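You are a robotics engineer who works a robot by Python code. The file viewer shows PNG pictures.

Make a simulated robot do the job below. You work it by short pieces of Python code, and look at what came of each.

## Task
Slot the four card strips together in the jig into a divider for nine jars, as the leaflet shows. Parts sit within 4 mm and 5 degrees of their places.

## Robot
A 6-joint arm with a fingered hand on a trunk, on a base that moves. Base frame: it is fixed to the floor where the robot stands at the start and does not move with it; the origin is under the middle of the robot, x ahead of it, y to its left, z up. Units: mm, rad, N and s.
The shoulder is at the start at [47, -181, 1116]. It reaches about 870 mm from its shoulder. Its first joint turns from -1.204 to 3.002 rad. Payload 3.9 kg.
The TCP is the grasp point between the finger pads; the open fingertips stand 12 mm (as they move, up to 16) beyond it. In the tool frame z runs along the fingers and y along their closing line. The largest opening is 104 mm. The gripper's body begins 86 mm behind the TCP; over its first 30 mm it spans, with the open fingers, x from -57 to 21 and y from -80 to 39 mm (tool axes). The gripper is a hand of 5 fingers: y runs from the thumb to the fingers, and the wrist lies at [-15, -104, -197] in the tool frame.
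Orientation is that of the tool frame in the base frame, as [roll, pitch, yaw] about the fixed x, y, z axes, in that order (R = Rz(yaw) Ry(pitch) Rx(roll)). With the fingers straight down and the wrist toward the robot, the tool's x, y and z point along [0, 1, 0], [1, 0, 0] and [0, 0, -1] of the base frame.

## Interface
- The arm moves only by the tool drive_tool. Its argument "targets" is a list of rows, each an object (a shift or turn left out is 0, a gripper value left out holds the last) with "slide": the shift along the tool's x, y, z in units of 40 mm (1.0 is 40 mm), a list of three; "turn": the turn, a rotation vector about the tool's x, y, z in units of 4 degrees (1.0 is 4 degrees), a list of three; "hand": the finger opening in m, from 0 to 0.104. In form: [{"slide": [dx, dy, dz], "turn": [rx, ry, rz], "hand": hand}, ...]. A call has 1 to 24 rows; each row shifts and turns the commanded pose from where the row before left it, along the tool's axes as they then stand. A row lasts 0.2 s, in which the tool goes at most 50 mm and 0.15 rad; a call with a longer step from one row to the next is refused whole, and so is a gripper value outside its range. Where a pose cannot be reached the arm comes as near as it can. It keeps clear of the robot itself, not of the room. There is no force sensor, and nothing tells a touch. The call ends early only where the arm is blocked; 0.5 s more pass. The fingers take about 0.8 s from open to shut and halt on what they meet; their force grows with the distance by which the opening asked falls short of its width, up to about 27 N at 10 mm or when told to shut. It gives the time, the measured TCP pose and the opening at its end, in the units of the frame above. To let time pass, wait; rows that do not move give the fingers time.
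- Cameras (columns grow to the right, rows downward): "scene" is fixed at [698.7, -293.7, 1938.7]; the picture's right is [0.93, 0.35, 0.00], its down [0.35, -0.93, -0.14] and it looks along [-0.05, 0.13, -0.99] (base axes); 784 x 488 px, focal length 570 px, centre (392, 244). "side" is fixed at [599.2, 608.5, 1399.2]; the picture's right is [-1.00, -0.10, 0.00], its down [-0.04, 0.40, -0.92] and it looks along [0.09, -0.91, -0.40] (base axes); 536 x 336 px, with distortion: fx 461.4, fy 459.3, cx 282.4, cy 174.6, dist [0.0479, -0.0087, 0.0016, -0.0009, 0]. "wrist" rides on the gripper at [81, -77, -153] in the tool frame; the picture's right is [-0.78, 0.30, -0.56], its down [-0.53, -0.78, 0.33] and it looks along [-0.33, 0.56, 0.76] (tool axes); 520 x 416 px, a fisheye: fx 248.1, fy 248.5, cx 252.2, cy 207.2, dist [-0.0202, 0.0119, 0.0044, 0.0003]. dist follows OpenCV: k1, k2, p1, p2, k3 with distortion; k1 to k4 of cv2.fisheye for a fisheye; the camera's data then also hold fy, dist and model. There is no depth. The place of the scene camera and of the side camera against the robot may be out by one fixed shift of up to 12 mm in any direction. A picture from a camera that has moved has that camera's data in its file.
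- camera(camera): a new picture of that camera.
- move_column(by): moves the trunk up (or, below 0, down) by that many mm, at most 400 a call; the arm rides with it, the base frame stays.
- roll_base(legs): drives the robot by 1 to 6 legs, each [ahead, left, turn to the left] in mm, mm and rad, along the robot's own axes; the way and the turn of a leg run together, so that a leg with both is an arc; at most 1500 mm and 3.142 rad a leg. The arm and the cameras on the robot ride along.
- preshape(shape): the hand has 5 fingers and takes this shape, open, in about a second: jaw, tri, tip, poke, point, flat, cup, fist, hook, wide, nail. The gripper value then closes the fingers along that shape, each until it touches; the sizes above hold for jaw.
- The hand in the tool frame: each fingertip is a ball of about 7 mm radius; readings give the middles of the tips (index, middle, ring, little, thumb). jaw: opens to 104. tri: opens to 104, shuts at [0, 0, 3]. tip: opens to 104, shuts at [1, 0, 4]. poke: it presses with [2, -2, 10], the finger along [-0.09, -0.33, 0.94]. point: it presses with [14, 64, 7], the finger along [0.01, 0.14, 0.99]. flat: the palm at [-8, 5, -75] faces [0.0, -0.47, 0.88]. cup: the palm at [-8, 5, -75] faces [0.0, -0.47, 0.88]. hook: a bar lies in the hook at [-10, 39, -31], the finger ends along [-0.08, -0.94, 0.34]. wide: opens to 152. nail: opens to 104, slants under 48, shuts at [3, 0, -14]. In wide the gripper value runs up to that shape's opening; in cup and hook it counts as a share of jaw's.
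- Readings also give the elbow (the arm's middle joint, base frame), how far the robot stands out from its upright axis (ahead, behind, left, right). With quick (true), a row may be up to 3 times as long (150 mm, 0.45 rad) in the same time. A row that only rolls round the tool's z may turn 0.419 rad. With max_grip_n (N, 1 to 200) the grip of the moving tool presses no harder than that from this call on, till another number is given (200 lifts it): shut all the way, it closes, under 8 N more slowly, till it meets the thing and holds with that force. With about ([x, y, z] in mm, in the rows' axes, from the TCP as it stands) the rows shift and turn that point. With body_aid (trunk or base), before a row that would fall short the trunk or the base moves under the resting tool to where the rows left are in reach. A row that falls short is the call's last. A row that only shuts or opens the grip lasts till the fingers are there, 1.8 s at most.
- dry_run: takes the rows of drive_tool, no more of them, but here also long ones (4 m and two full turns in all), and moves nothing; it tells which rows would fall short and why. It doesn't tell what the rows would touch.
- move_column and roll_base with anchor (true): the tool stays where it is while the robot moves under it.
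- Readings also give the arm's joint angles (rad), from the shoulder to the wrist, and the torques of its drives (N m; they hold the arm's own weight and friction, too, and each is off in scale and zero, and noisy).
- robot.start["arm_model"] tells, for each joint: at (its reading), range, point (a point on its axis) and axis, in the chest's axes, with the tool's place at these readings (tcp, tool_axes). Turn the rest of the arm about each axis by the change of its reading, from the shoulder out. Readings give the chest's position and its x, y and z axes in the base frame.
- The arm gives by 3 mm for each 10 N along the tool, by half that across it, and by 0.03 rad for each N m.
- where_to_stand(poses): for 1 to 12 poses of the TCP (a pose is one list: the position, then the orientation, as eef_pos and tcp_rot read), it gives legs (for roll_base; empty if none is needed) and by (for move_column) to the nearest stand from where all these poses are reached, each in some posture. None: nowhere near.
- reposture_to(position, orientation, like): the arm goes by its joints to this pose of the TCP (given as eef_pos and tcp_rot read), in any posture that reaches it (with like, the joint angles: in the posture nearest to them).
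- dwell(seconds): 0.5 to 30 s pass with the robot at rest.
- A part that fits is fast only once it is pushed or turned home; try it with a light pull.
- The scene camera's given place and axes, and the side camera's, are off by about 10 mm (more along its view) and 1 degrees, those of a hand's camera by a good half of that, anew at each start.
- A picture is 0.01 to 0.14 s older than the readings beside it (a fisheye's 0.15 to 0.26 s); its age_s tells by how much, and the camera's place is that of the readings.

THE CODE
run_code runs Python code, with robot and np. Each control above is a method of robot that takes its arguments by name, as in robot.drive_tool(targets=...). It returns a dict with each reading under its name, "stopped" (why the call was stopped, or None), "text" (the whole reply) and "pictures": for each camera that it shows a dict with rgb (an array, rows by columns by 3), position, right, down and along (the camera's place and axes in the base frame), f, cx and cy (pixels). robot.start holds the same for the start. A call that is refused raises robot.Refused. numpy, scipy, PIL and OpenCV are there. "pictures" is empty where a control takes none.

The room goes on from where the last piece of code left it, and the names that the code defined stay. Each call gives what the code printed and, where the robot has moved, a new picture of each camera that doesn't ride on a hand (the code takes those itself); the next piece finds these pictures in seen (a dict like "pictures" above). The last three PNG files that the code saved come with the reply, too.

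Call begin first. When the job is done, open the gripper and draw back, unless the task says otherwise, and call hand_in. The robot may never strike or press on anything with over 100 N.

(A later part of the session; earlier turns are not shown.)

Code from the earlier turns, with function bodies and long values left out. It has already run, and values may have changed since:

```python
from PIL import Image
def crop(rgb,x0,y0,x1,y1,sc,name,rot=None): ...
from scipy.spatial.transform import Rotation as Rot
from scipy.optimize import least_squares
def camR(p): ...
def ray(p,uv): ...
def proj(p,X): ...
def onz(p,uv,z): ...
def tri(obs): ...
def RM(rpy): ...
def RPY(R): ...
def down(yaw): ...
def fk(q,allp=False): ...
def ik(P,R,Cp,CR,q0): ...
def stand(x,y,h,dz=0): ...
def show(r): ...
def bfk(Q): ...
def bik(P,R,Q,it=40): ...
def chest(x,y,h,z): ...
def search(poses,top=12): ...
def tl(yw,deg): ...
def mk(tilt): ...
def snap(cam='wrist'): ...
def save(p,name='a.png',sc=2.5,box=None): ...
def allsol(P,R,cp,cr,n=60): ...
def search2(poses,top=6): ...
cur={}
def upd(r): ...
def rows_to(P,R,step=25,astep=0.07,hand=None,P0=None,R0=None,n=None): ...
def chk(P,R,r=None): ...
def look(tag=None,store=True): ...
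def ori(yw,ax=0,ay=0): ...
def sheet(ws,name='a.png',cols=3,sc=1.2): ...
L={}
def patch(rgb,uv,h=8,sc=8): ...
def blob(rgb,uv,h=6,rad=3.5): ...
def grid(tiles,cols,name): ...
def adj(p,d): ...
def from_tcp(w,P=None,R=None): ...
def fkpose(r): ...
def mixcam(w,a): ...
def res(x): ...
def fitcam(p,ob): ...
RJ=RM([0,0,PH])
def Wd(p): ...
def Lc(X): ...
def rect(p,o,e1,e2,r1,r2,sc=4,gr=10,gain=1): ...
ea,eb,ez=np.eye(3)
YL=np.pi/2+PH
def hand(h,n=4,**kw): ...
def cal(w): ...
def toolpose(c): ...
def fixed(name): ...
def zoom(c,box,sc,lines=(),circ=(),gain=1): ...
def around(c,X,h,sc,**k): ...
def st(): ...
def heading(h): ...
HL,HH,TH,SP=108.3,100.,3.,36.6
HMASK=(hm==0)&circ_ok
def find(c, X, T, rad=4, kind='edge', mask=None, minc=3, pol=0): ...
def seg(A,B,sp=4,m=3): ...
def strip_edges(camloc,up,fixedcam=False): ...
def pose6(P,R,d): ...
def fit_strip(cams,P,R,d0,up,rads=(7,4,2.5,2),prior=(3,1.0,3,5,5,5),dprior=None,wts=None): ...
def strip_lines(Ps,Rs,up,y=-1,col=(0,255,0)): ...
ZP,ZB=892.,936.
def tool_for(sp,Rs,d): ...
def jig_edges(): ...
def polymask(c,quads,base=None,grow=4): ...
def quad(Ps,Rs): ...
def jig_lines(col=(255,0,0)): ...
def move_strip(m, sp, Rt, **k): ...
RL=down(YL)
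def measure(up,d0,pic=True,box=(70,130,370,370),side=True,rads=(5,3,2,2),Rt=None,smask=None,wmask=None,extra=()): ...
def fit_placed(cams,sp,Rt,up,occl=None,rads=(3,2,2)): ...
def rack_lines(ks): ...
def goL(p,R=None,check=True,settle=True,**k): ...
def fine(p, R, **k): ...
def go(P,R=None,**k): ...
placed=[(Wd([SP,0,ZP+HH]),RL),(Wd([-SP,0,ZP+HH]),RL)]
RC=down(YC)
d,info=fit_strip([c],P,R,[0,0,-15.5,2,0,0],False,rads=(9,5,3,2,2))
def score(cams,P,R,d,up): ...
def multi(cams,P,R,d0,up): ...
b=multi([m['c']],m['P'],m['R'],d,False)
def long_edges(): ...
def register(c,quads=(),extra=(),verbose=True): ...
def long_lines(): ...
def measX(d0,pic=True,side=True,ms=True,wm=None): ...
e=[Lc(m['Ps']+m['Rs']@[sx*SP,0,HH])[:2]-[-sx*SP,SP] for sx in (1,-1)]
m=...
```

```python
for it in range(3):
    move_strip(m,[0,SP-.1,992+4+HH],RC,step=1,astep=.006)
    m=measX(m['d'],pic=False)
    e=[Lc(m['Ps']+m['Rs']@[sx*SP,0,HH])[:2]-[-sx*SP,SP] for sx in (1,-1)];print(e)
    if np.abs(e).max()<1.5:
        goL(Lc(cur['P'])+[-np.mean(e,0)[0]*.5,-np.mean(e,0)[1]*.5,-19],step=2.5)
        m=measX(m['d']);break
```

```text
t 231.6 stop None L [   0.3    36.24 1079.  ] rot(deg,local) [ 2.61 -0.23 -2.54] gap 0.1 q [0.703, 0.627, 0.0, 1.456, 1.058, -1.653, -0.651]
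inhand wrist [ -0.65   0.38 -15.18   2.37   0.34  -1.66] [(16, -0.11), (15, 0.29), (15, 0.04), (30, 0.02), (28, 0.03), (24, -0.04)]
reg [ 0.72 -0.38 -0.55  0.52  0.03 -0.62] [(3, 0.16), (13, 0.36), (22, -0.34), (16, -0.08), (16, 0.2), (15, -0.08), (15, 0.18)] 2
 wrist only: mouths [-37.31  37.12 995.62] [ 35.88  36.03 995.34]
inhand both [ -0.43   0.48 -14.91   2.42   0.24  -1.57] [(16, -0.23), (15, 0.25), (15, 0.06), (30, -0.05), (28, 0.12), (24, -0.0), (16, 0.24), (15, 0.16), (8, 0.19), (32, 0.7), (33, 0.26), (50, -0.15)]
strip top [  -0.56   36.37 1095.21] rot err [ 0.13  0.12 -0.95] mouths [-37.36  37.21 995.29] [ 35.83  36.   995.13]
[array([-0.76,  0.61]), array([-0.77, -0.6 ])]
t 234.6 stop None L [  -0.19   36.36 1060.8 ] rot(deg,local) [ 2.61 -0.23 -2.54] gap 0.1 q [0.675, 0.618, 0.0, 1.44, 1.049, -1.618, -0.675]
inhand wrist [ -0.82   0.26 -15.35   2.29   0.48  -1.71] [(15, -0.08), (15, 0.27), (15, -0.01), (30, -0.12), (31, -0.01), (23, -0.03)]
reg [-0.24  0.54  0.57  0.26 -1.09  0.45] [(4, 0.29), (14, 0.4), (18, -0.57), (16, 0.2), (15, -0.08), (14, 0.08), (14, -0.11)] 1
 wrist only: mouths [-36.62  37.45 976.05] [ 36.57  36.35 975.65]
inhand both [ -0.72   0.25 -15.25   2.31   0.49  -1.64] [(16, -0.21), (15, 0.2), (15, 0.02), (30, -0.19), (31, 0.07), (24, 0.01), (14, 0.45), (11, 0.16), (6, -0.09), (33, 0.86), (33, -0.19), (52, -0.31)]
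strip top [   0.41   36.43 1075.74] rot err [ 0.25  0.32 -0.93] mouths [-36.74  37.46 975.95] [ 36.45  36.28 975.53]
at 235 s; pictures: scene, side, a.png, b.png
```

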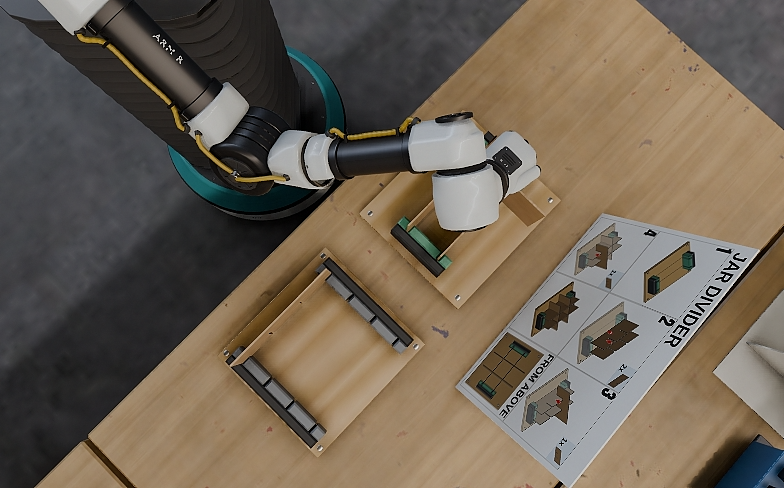

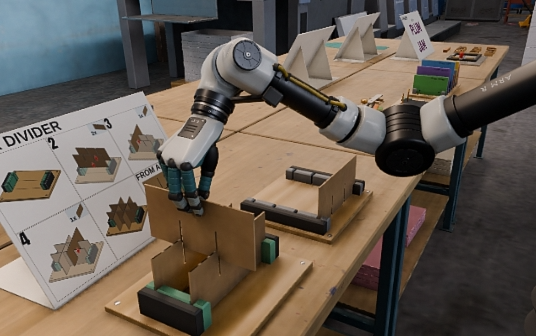

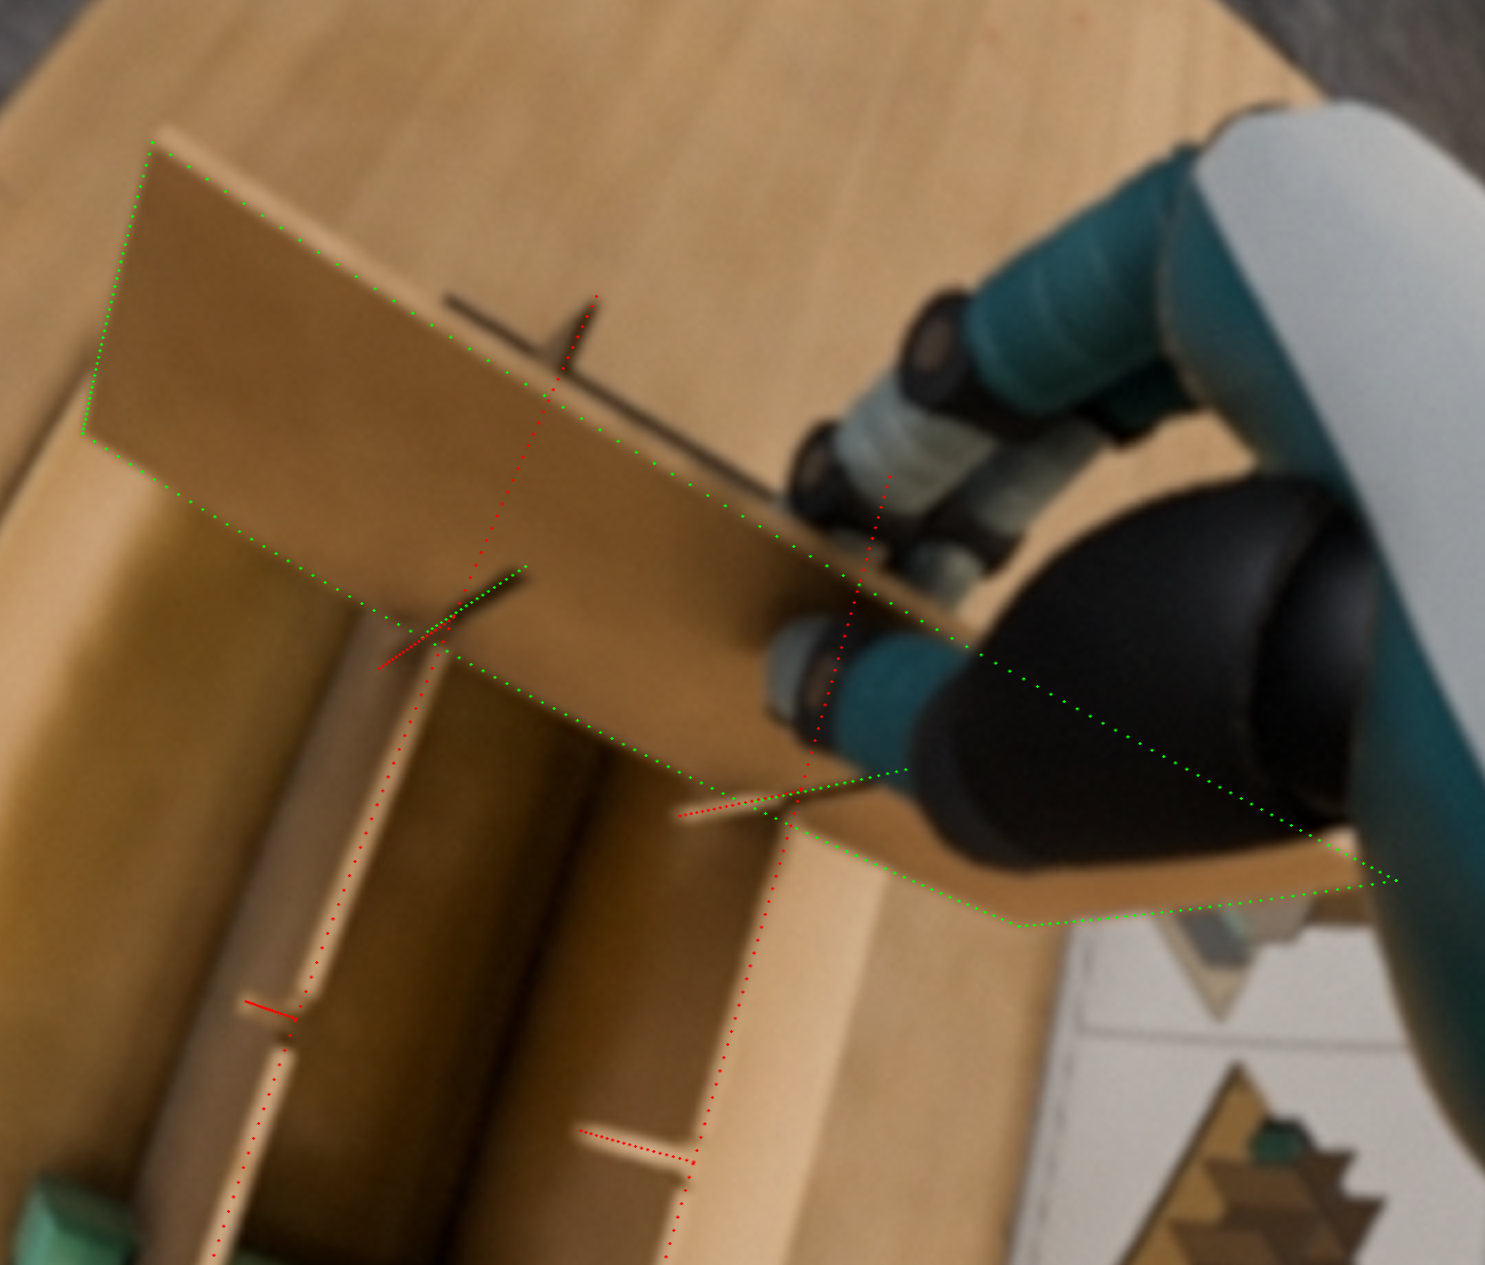

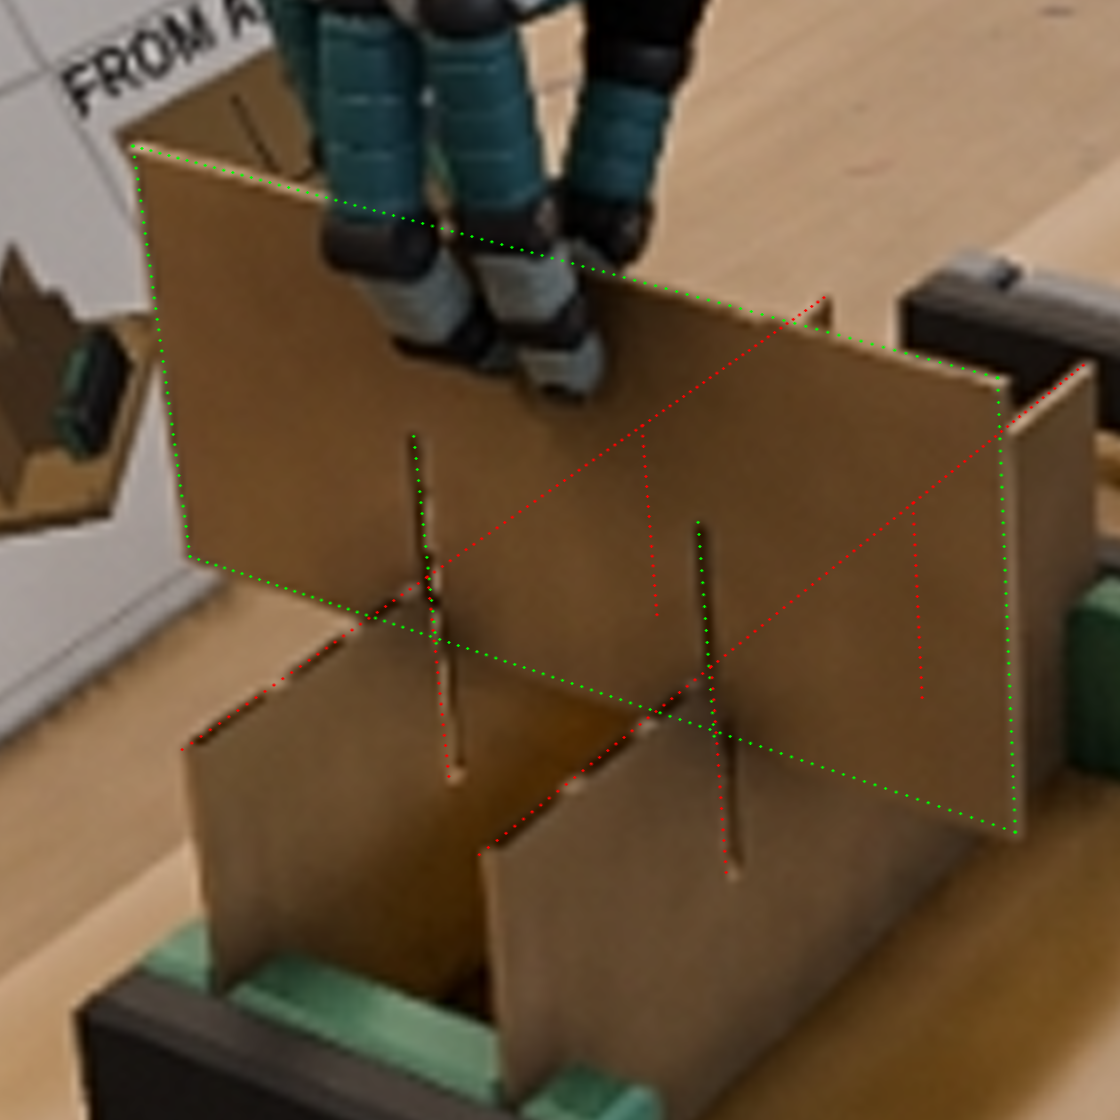

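```python
move_strip(m,[0,SP-.1,948+HH],RC,step=3,astep=.005)
m=measX(m['d'],pic=False,ms=False)
e=[Lc(m['Ps']+m['Rs']@[sx*SP,0,HH])[:2]-[-sx*SP,SP] for sx in (1,-1)];print(e)
if np.abs(e).max()<1.5:
    move_strip(m,[0,SP-.1,930+HH],RC,step=2,astep=.005)
m=measX(m['d'],ms=False)
```

```text
t 237.8 stop None L [  -1.31   37.94 1032.5 ] rot(deg,local) [ 2.55 -0.61 -1.61] gap 0.1 q [0.642, 0.602, 0.0, 1.407, 1.038, -1.573, -0.737]
inhand wrist [ -0.63   0.31 -15.17   2.22   0.47  -1.34] [(11, -0.09), (11, 0.41), (13, -0.09), (31, -0.09), (30, 0.0), (24, -0.02)]
reg [ 0.89  0.23 -0.4  -1.09  0.38  0.36] [(4, 0.19), (14, 0.33), (6, -0.65), (1, -1.39), (13, 0.21), (16, 0.04), (12, 0.1), (12, -0.1), (12, 0.11)] 1
 wrist only: mouths [-36.59  37.64 948.46] [ 36.61  37.28 948.63]
inhand both [  0.15   0.67 -14.41   2.38   0.04  -1.09] [(11, -0.3), (11, 0.31), (13, -0.05), (31, -0.2), (30, 0.12), (24, 0.01), (7, 0.7), (7, 0.51), (12, 0.18), (31, 0.87), (33, 0.98), (53, -0.23)]
strip top [  -0.97   37.46 1047.8 ] rot err [ 0.08 -0.55 -0.54] mouths [-36.61  37.94 947.45] [ 36.58  37.25 948.15]
[array([-0.01,  1.34]), array([-0.02,  0.65])]
t 240.9 stop None L [  -0.06   36.3  1015.  ] rot(deg,local) [ 2.44 -0.48 -1.1 ] gap 0.1 q [0.628, 0.593, 0.0, 1.37, 1.037, -1.545, -0.777]
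inhand wrist [ -0.69   0.78 -14.89   2.6    0.47  -0.14] [(8, -0.08), (9, 0.32), (14, -0.06), (31, -0.01), (30, -0.01), (24, -0.01)]
reg [-0.74 -0.97 -0.68  1.99 -0.82  1.46] [(4, 0.34), (14, 0.54), (5, -0.57), (4, -0.37), (10, -0.5), (12, 0.34), (15, 0.18), (11, -0.2), (10, 0.02), (10, -0.24)] 0
 wrist only: mouths [-37.21  36.92 930.42] [ 35.98  35.73 930.3 ]
inhand both [ -0.35   1.04 -14.33   2.67   0.29  -0.01] [(8, -0.2), (9, 0.3), (14, -0.03), (31, -0.02), (30, -0.0), (24, -0.03), (1, 0.89), (2, -0.74), (8, 0.36), (33, 0.05), (33, 0.53), (48, -0.2)]
strip top [  -0.79   36.73 1029.81] rot err [-0.15 -0.08 -1.05] mouths [-37.24  37.15 929.76] [ 35.95  35.8  929.86]
at 241 s; pictures: scene, side, a.png, b.png
```

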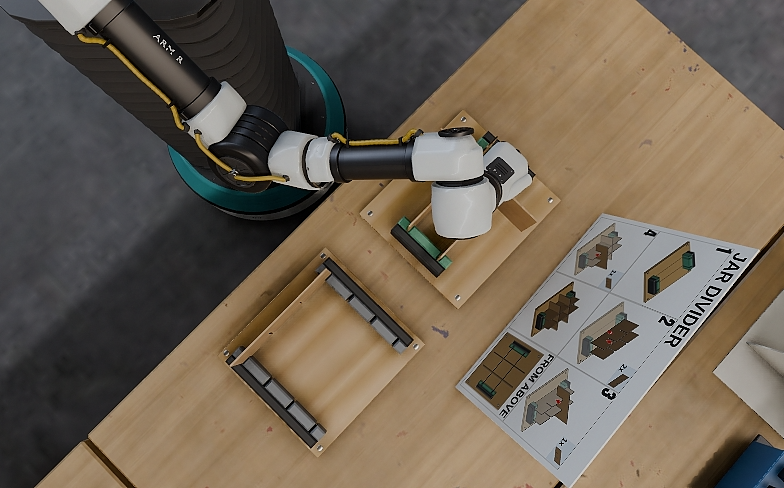

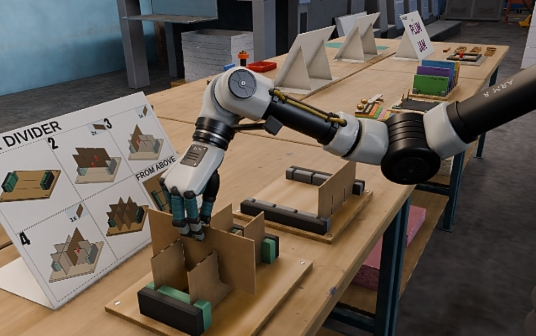

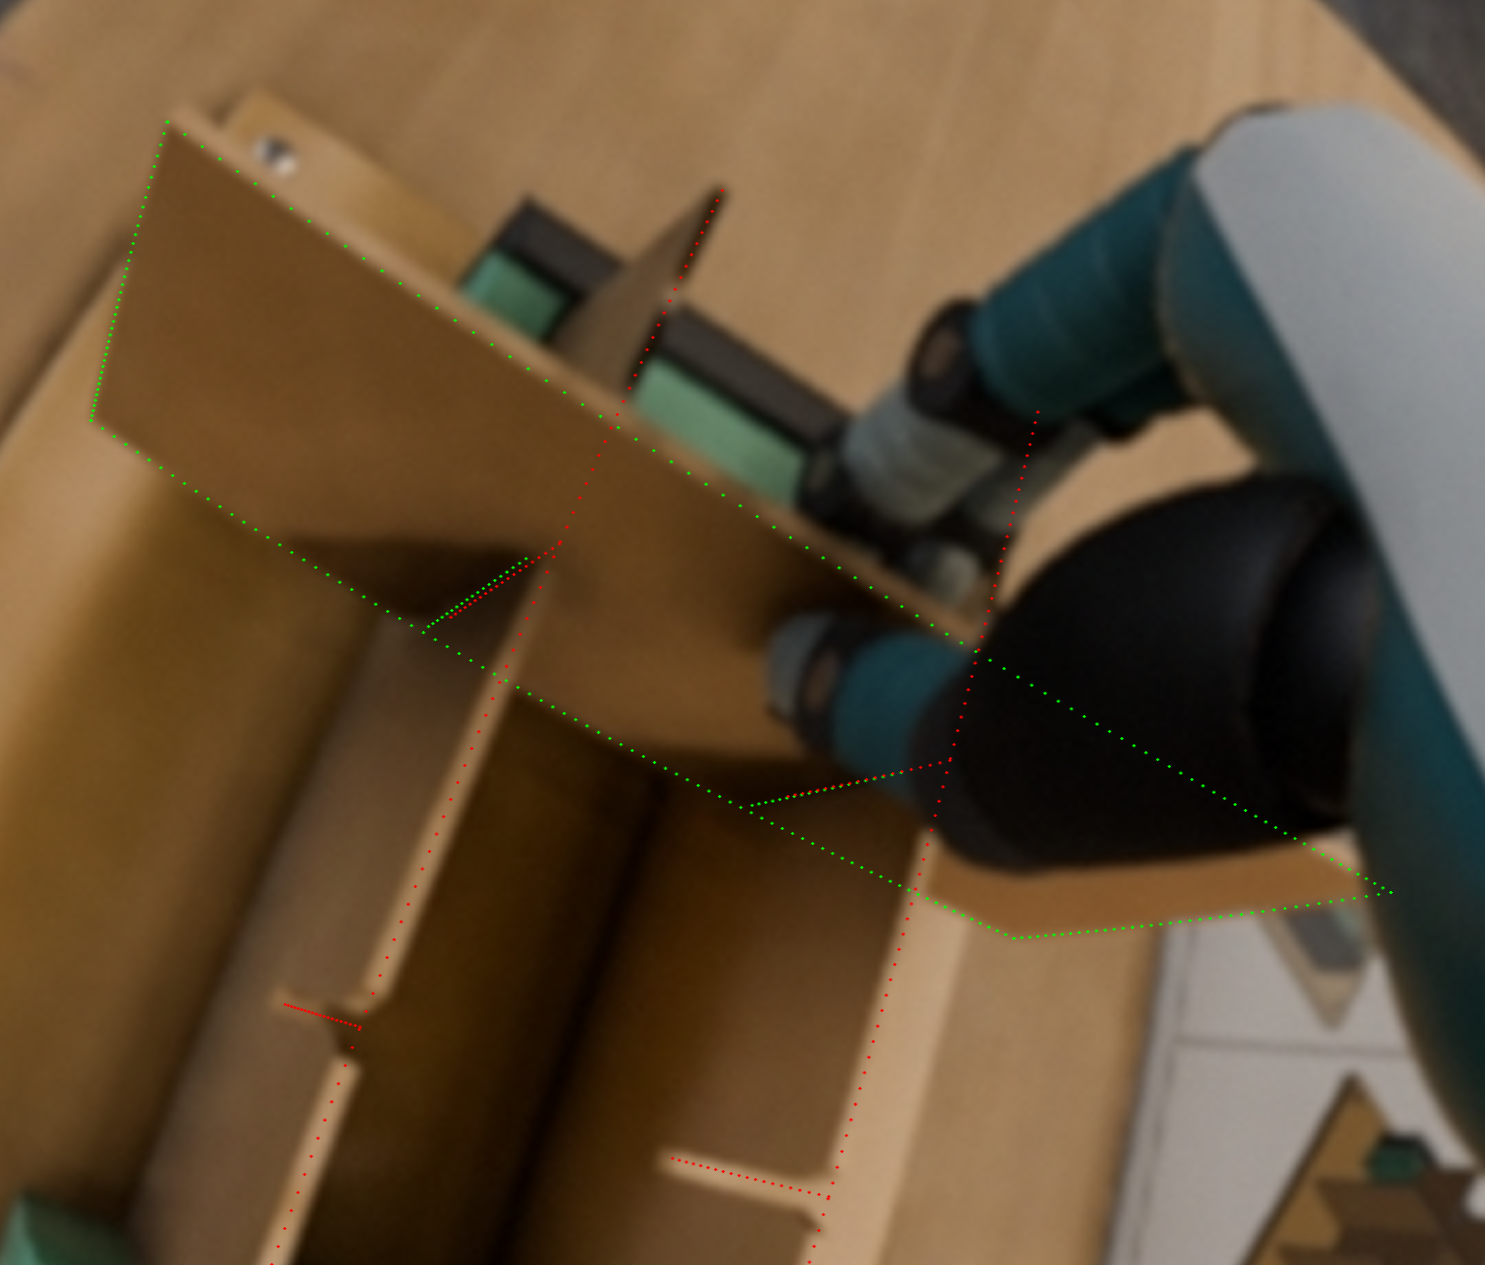

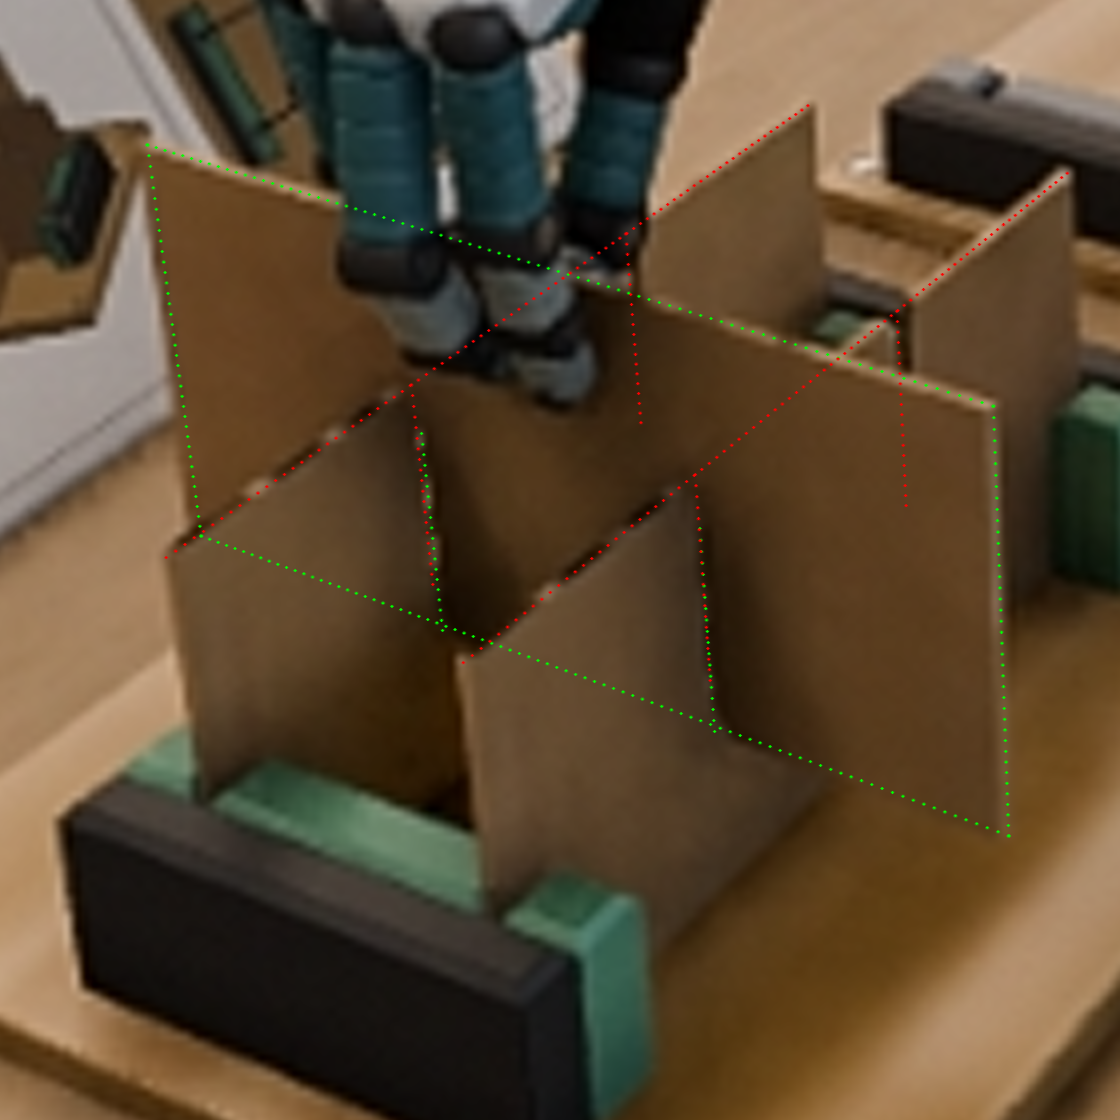

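```python
move_strip(m,[-.3,SP-.1,905+HH],RC,step=3,astep=.005)
m=measX(m['d'],pic=False,ms=False)
if abs(m['d'][2]+15)<3:
    move_strip(m,[-.3,SP-.1,891+HH],RC,step=2,astep=.005)
m=measX(m['d'],ms=False)
```

```text
t 244.1 stop None L [  1.99  36.1  990.  ] rot(deg,local) [ 2.5  -0.23 -0.02] gap 0.1 q [0.62, 0.574, 0.0, 1.306, 1.031, -1.511, -0.845]
inhand wrist [ -0.52   1.15 -14.68   3.39   0.51   0.6 ] [(8, -0.11), (10, 0.08), (31, -0.02), (31, -0.01), (24, -0.0)]
reg [-0.92 -0.23 -0.34  1.91 -0.7   1.56] [(4, 0.34), (2, 0.62), (1, -0.66), (4, -0.28), (8, -0.68), (10, 0.22), (13, 0.08), (8, -0.31), (8, 0.05), (8, -0.39)] 1
 wrist only: mouths [-37.04  35.97 904.44] [ 36.16  35.18 903.88]
inhand both [ -0.12   1.5  -13.92   3.51   0.29   0.78] [(1, 2.05), (8, -0.2), (10, 0.12), (32, -0.01), (31, -0.06), (24, -0.01), (11, 0.52), (25, 0.0), (33, -1.04), (51, -0.1)]
strip top [  -0.05   37.32 1003.41] rot err [-0.9   0.23 -0.8 ] mouths [-37.05  36.25 903.56] [ 36.14  35.23 903.28]
t 246.7 stop None L [  1.37  35.29 977.4 ] rot(deg,local) [ 3.65 -0.31  1.02] gap 0.1 q [0.604, 0.576, 0.0, 1.283, 1.059, -1.482, -0.888]
inhand wrist [ -0.41   1.32 -14.42   3.49   0.22   0.41] [(5, -0.5), (8, -0.21), (27, -0.0), (30, -0.01), (24, -0.01)]
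reg [-0.97 -0.19 -0.07  2.39 -0.62  1.47] [(4, 0.33), (4, -0.25), (7, -0.57), (8, 0.2), (12, 0.07), (7, -0.34), (7, 0.05), (7, -0.26)] 1
 wrist only: mouths [-36.89  36.16 892.06] [ 36.31  36.93 892.03]
inhand both [ -0.07   1.56 -13.92   3.6    0.01   0.56] [(5, -0.59), (8, -0.17), (27, -0.02), (30, -0.06), (24, 0.0), (4, -0.19), (1, -0.33), (16, 0.34), (21, 0.11), (33, -0.29), (53, -0.08)]
strip top [ -0.58  36.65 991.57] rot err [-0.02 -0.18  0.44] mouths [-36.87  36.34 891.45] [ 36.32  36.91 891.68]
at 247 s; pictures: scene, side, a.png, b.png
```

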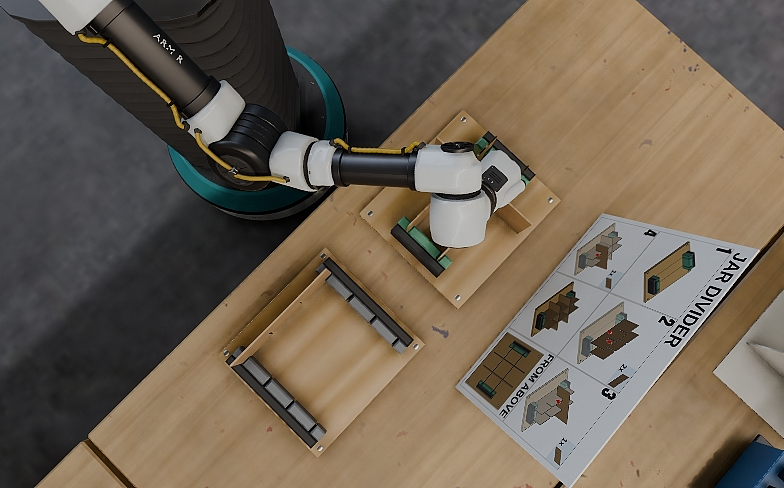

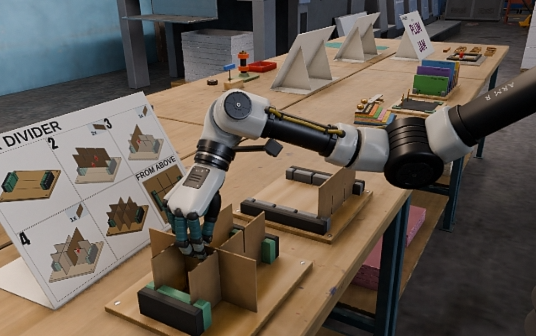

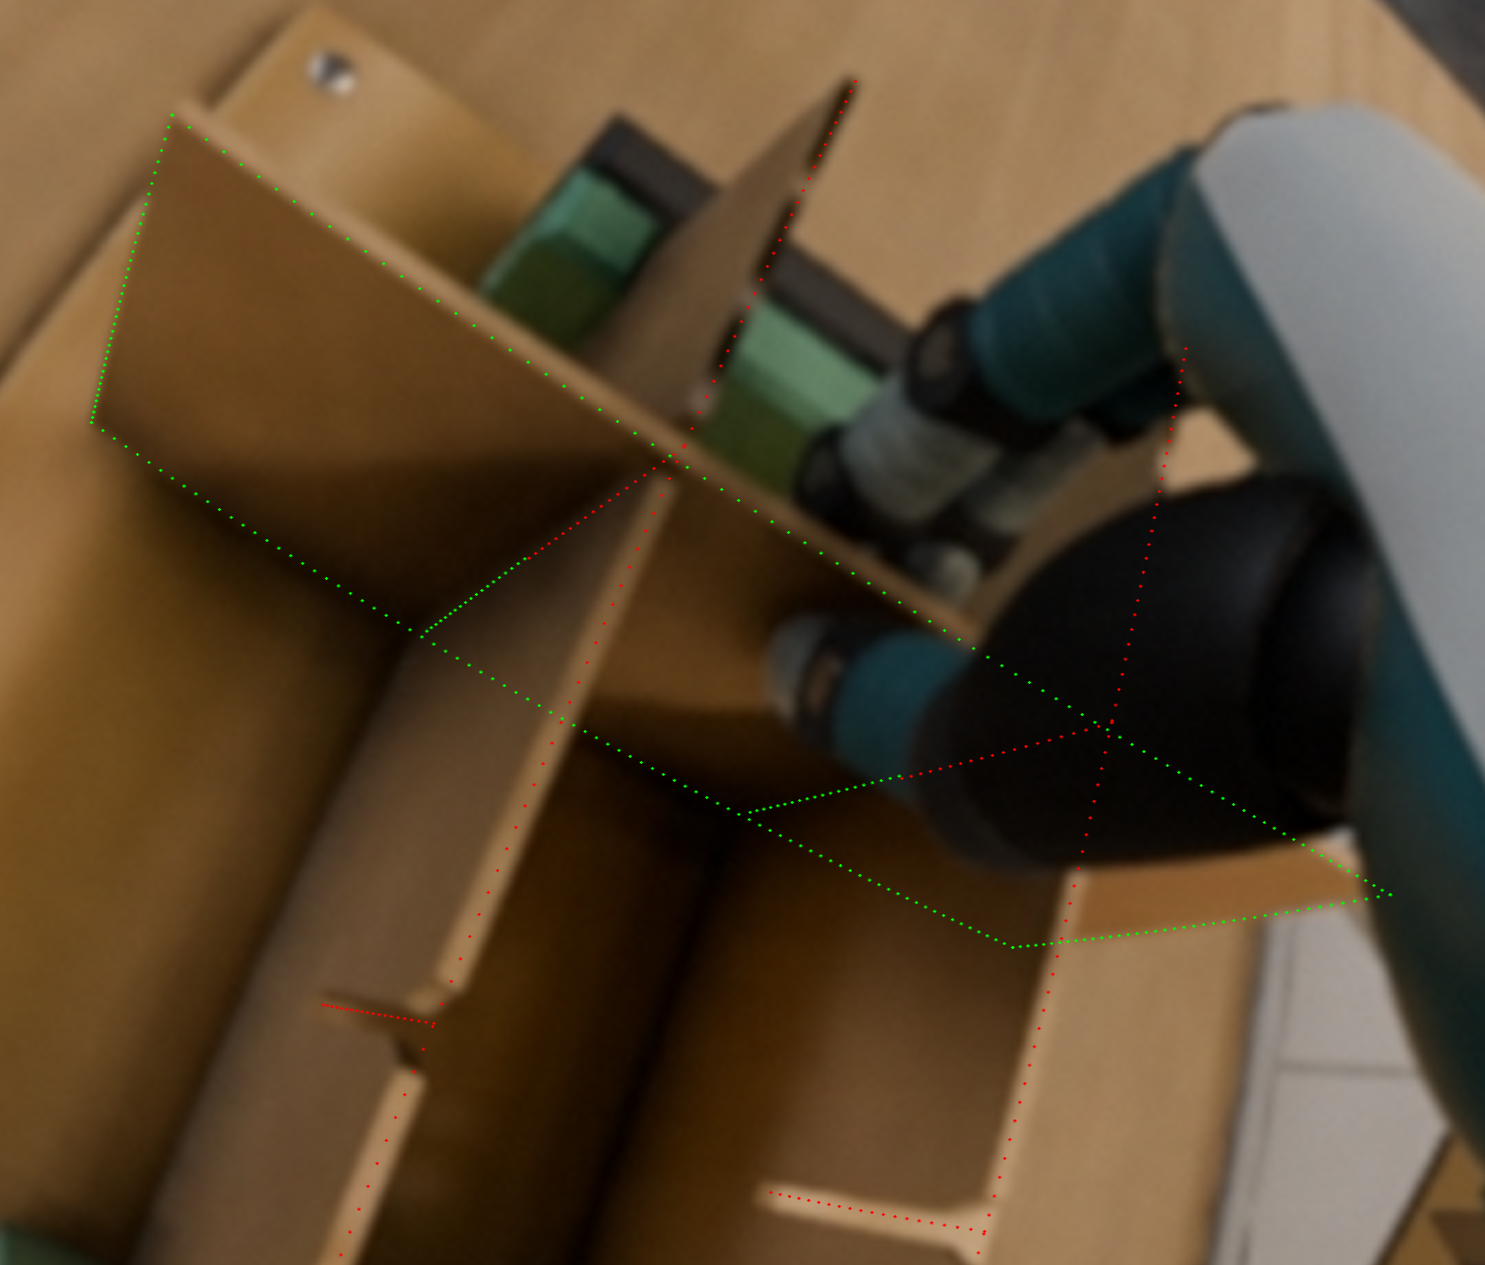

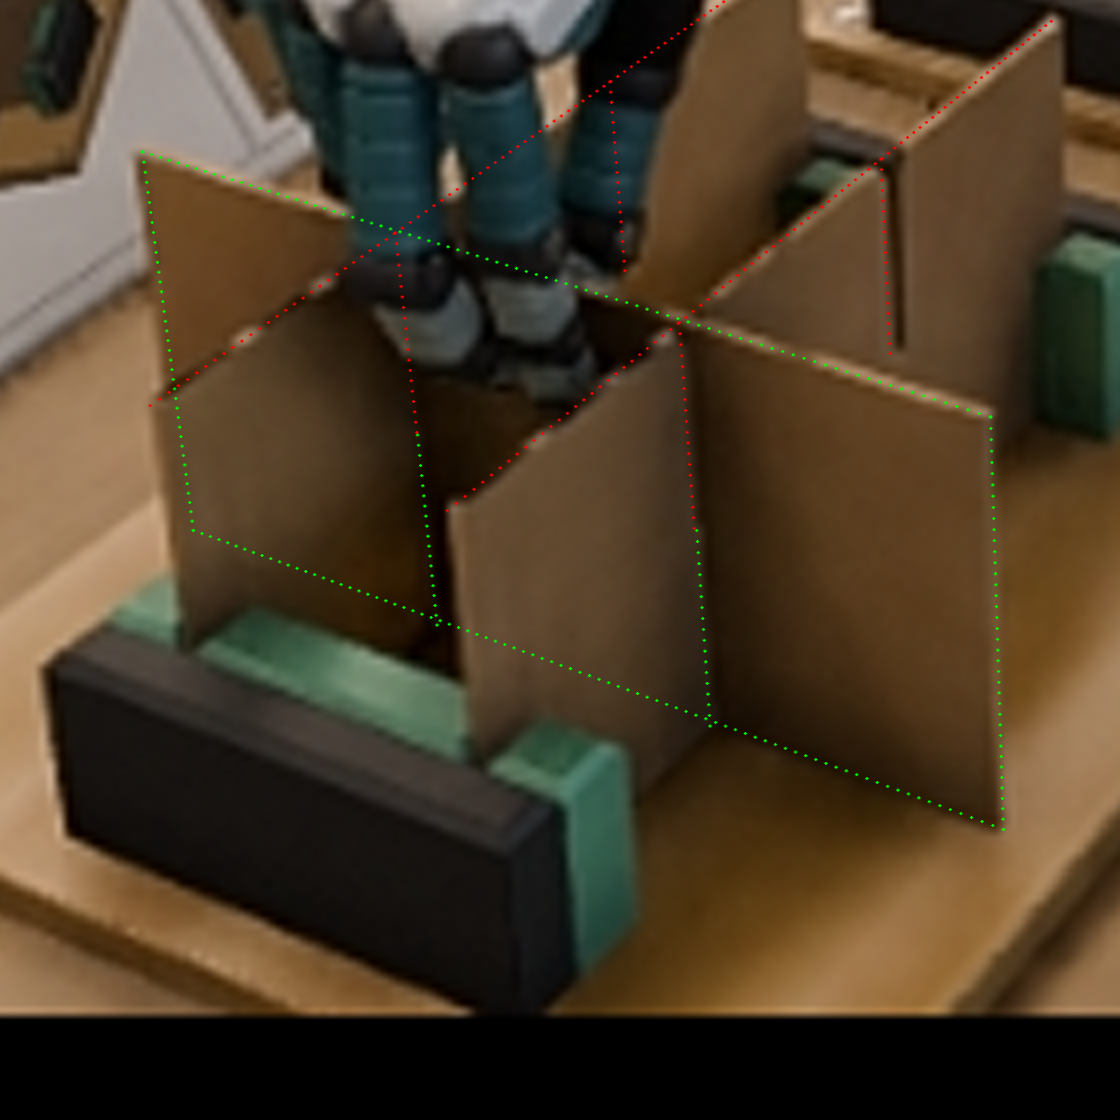

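```python
goL(Lc(cur['P'])+[0,0,-1.5],step=1,settle=False)
r=hand(0.010,3);r=hand(0.024,3);print(r['finger_gap'])
goL(Lc(cur['P'])+[0,0,40],step=8)
placed=placed[:2]+[(Wd([0,SP,ZP+HH]),RC)]
goL([30,-20,1065],down(YL+.9),step=15)
w=look();c=register(cal(w),[quad(*q) for q in placed])
Image.fromarray(rect(c,[0,0,992],ea,eb,(-120,120),(-120,120),4.5)).save('a.png')
goL([20,-130,1080],RL,step=20)
heading(-0.2);upd(robot.dwell(seconds=0.5))
for p in ([-83.8,-360,1040],[-83.8,-360,977],[-83.8,-360,1100],[-40,-300,1110]): print(p,chk(Wd(p),RL))
```

```text
t 247.8 stop None L [  1.46  35.33 977.1 ] rot(deg,local) [ 3.47 -0.37  0.97] gap 0.1 q [0.606, 0.576, 0.0, 1.279, 1.058, -1.482, -0.892]
23.7
t 252.5 stop None L [   1.8   35.8 1015.8] rot(deg,local) [ 3.53 -0.37  1.02] gap 23.7 q [0.635, 0.604, 0.0, 1.351, 1.077, -1.548, -0.819]
t 255.5 stop None L [  29.67  -20.01 1065.1 ] rot(deg,local) [  0.18   0.06 -38.47] gap 23.7 q [0.503, 0.723, 0.0, 1.627, 0.784, -1.464, -0.058]
reg [ 0.32  0.2   0.27  0.41  0.05 -0.83] [(3, 0.24), (14, 0.53), (21, -0.5), (4, -0.14), (15, -0.43), (18, 0.36)] 4
t 260.3 stop None L [  19.61 -130.27 1080.5 ] rot(deg,local) [-0.34  0.15 -0.2 ] gap 23.7 q [0.225, 0.934, 0.0, 1.883, 0.459, -1.618, 0.932]
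[120.6, 136.0, -0.209]
t 265.5 stop None L [  20.57 -134.98 1080.6 ] rot(deg,local) [-0.17 -0.03 -0.43] gap 23.7 q [0.867, -0.14, 0.0, 1.234, -0.267, -1.473, 0.227]
[-83.8, -360, 1040] (np.True_, array([ 0.36,  0.53,  1.84,  0.39, -1.55,  0.31]), np.float64(0.0), np.float64(0.35), 74)
[-83.8, -360, 977] (np.True_, array([ 0.28,  0.48,  1.75,  0.33, -1.38,  0.27]), np.float64(0.0), np.float64(0.36), 86)
[-83.8, -360, 1100] (np.True_, array([ 0.47,  0.57,  1.89,  0.44, -1.7 ,  0.32]), np.float64(0.0), np.float64(0.28), 65)
[-40, -300, 1110] (np.True_, array([ 0.67,  0.29,  1.7 ,  0.17, -1.73,  0.18]), np.float64(0.0), np.float64(0.28), 88)
at 266 s; pictures: scene, side, a.png
```

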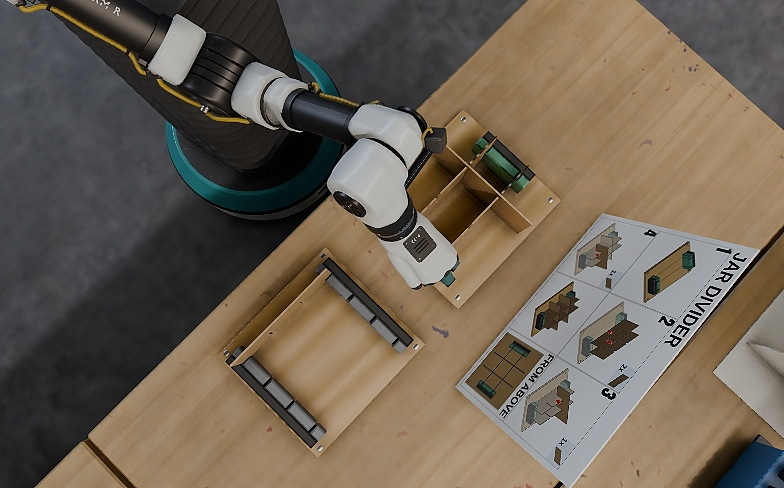

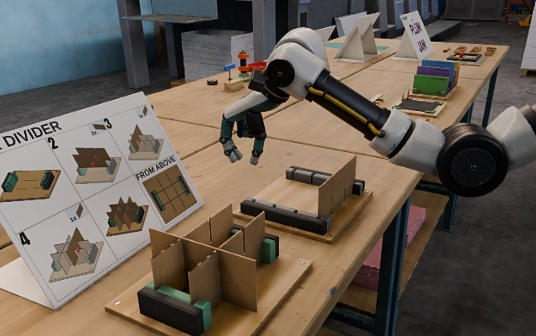

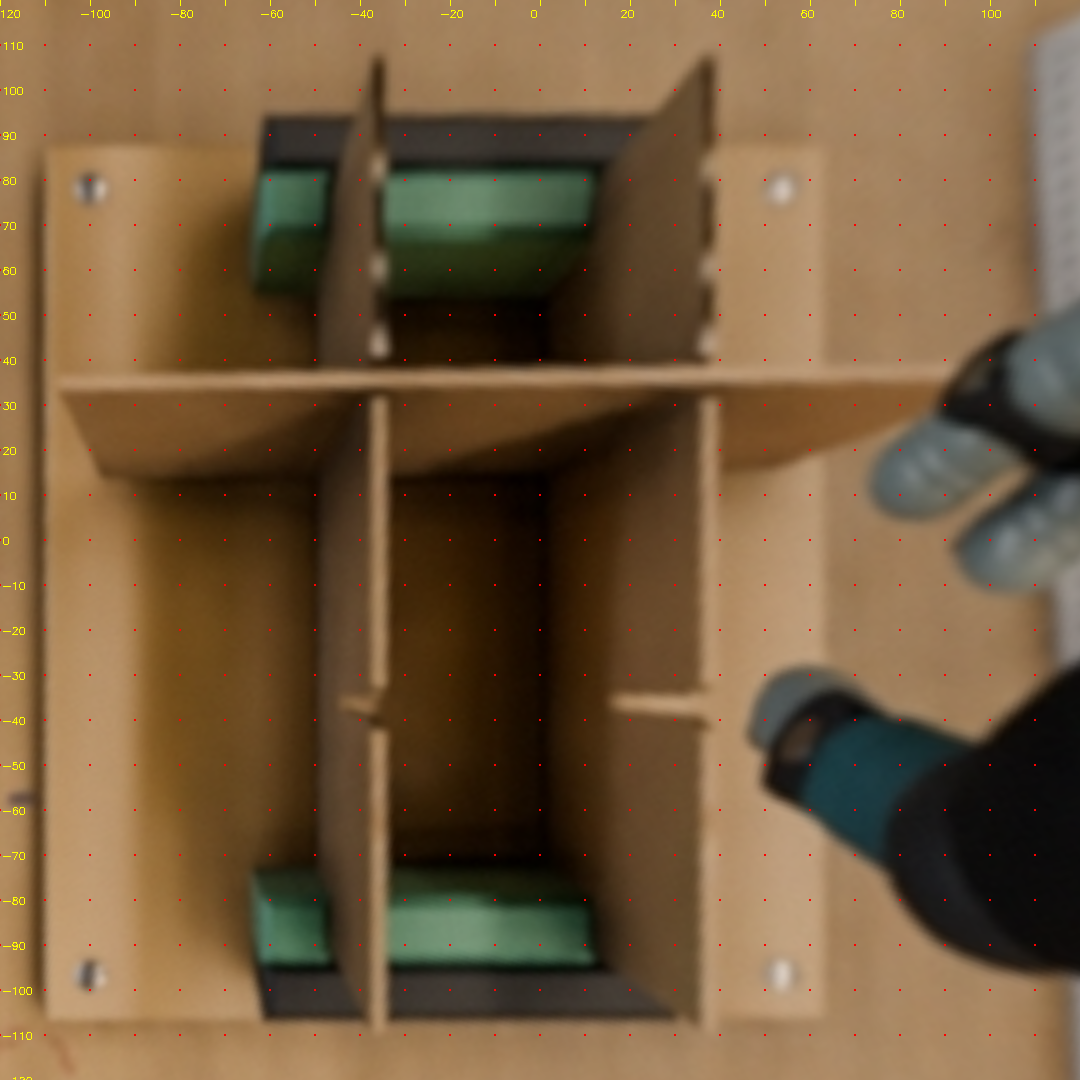

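```python
goL([-83.8,-360,1045],RL,step=22)
fine([-83.8,-360,1008],RL,step=10)
w=look(store=False);c=cal(w);P,R=toolpose(c);print(Lc(P))
Image.fromarray(zoom(c,(60,100,420,416),3.2,lines=rack_lines([0]))).save('a.png')
```

```text
t 269.3 stop None L [ -85.09 -359.66 1043.9 ] rot(deg,local) [-0.17 -0.09  0.14] gap 23.7 q [0.377, 0.517, 0.0, 1.861, 0.372, -1.58, 0.302]
t 272.2 stop None L [ -83.95 -360.8  1011.  ] rot(deg,local) [-0.17 -0.03  0.14] gap 23.7 q [0.328, 0.492, 0.0, 1.812, 0.344, -1.489, 0.284]
[ -83.32 -361.33 1009.44]
at 273 s; pictures: scene, side, a.png
```

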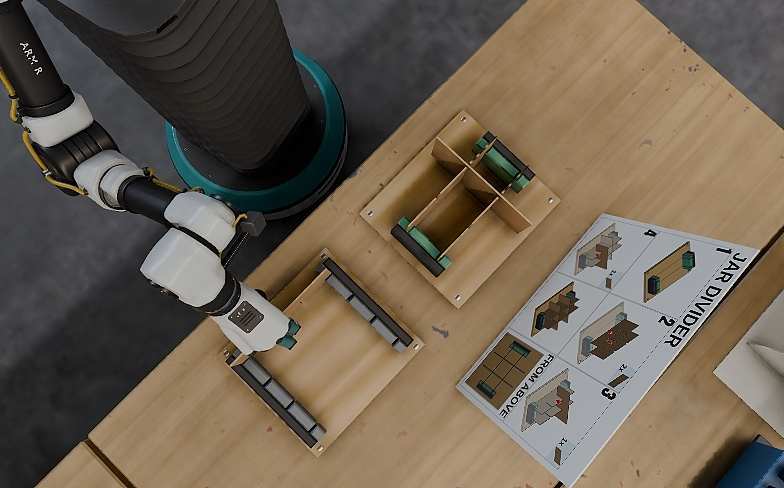

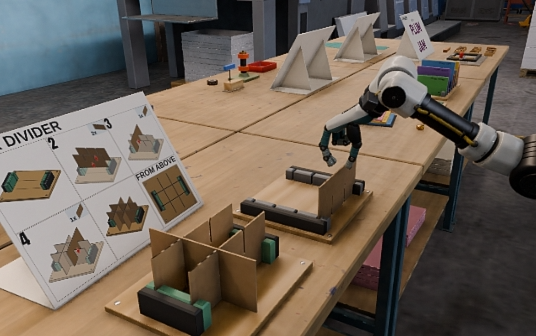

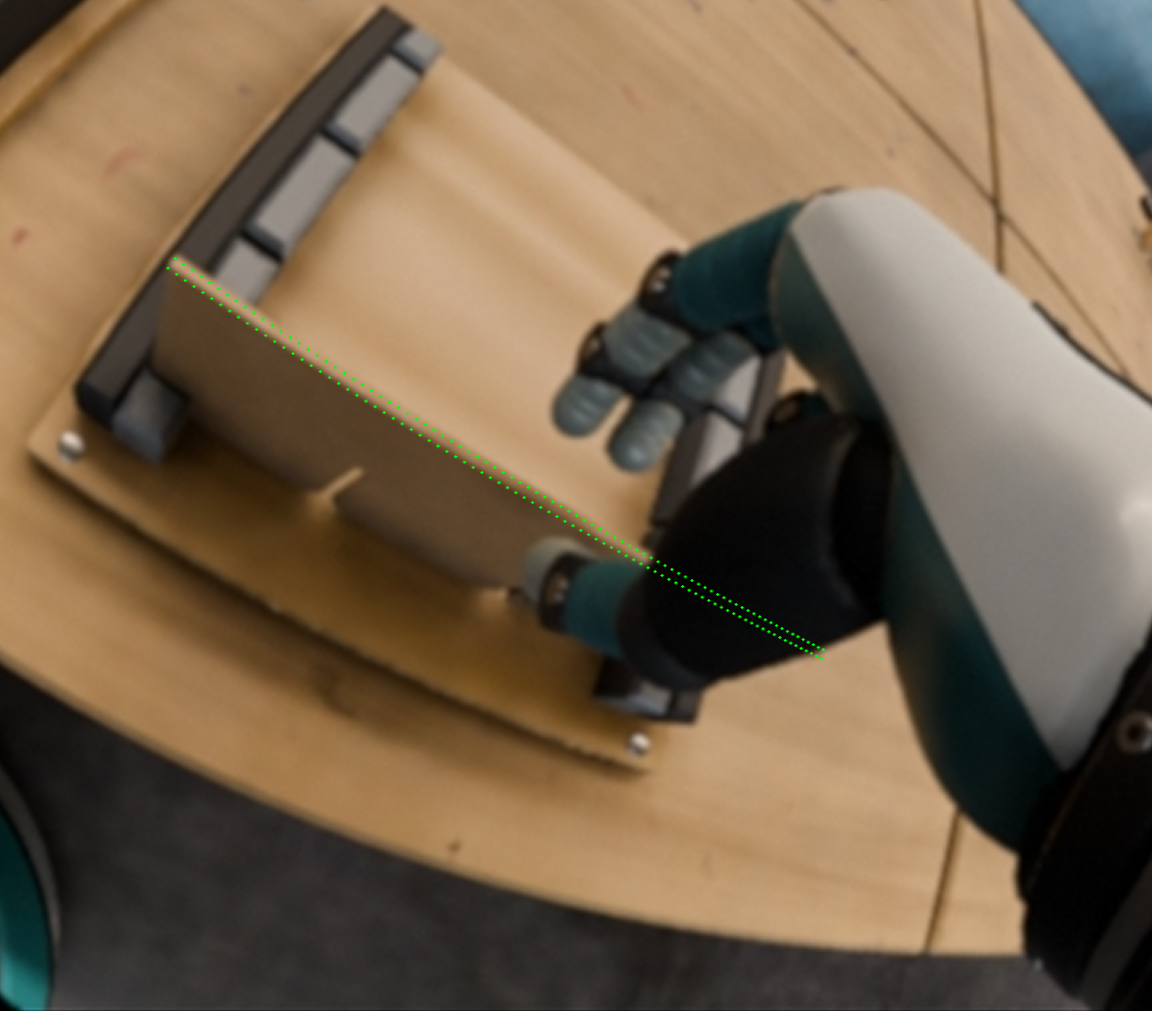

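```python
fine([-83.8,-360,977],RL,step=7)
r=hand(0.012,2)
r=hand(0.0,4,max_grip_n=15);print(r['finger_gap'],r['fingertips']);st()
goL(Lc(cur['P'])+[0,0,45],step=5,settle=False)
goL([-70,-360,1112],RL,step=12)
w=look(store=False);c=cal(w);P,R=toolpose(c)
sc_,d=multi([c],P,R,[0,0,-15,2,0,0],False);print(sc_,d)
sl=strip_lines(*pose6(P,R,d),False)
Image.fromarray(zoom(c,(90,140,360,330),4,lines=sl)).save('a.png')
```

```text
t 275.1 stop None L [ -83.96 -358.52  976.7 ] rot(deg,local) [-0.17 -0.03  0.14] gap 23.7 q [0.29, 0.457, 0.0, 1.761, 0.309, -1.405, 0.267]
0.0 [[7.8, 2.9, 3.6], [-9.0, 3.3, 3.1], [-24.9, -6.1, -61.9], [-35.9, -7.1, -69.1], [-0.4, -10.1, 3.1]]
t 278.4 stop None L [ -83.6  -358.58  977.5 ] rot(deg,local) [ 0.06 -0.03 -0.15] gap 0.0 q [0.29, 0.459, 0.0, 1.759, 0.309, -1.405, 0.271]
t 280.7 stop None L [ -84.09 -358.46 1021.2 ] rot(deg,local) [-0.06 -0.03  0.02] gap 0.0 q [0.346, 0.496, 0.0, 1.829, 0.349, -1.524, 0.291]
t 283.3 stop None L [ -70.15 -359.93 1112.3 ] rot(deg,local) [-0.06  0.09  0.02] gap 0.0 q [0.562, 0.517, 0.0, 1.838, 0.396, -1.742, 0.274]
91 [ -1.05  -0.47 -10.52   1.56   1.65  -7.92]
at 284 s; pictures: scene, side, a.png
```

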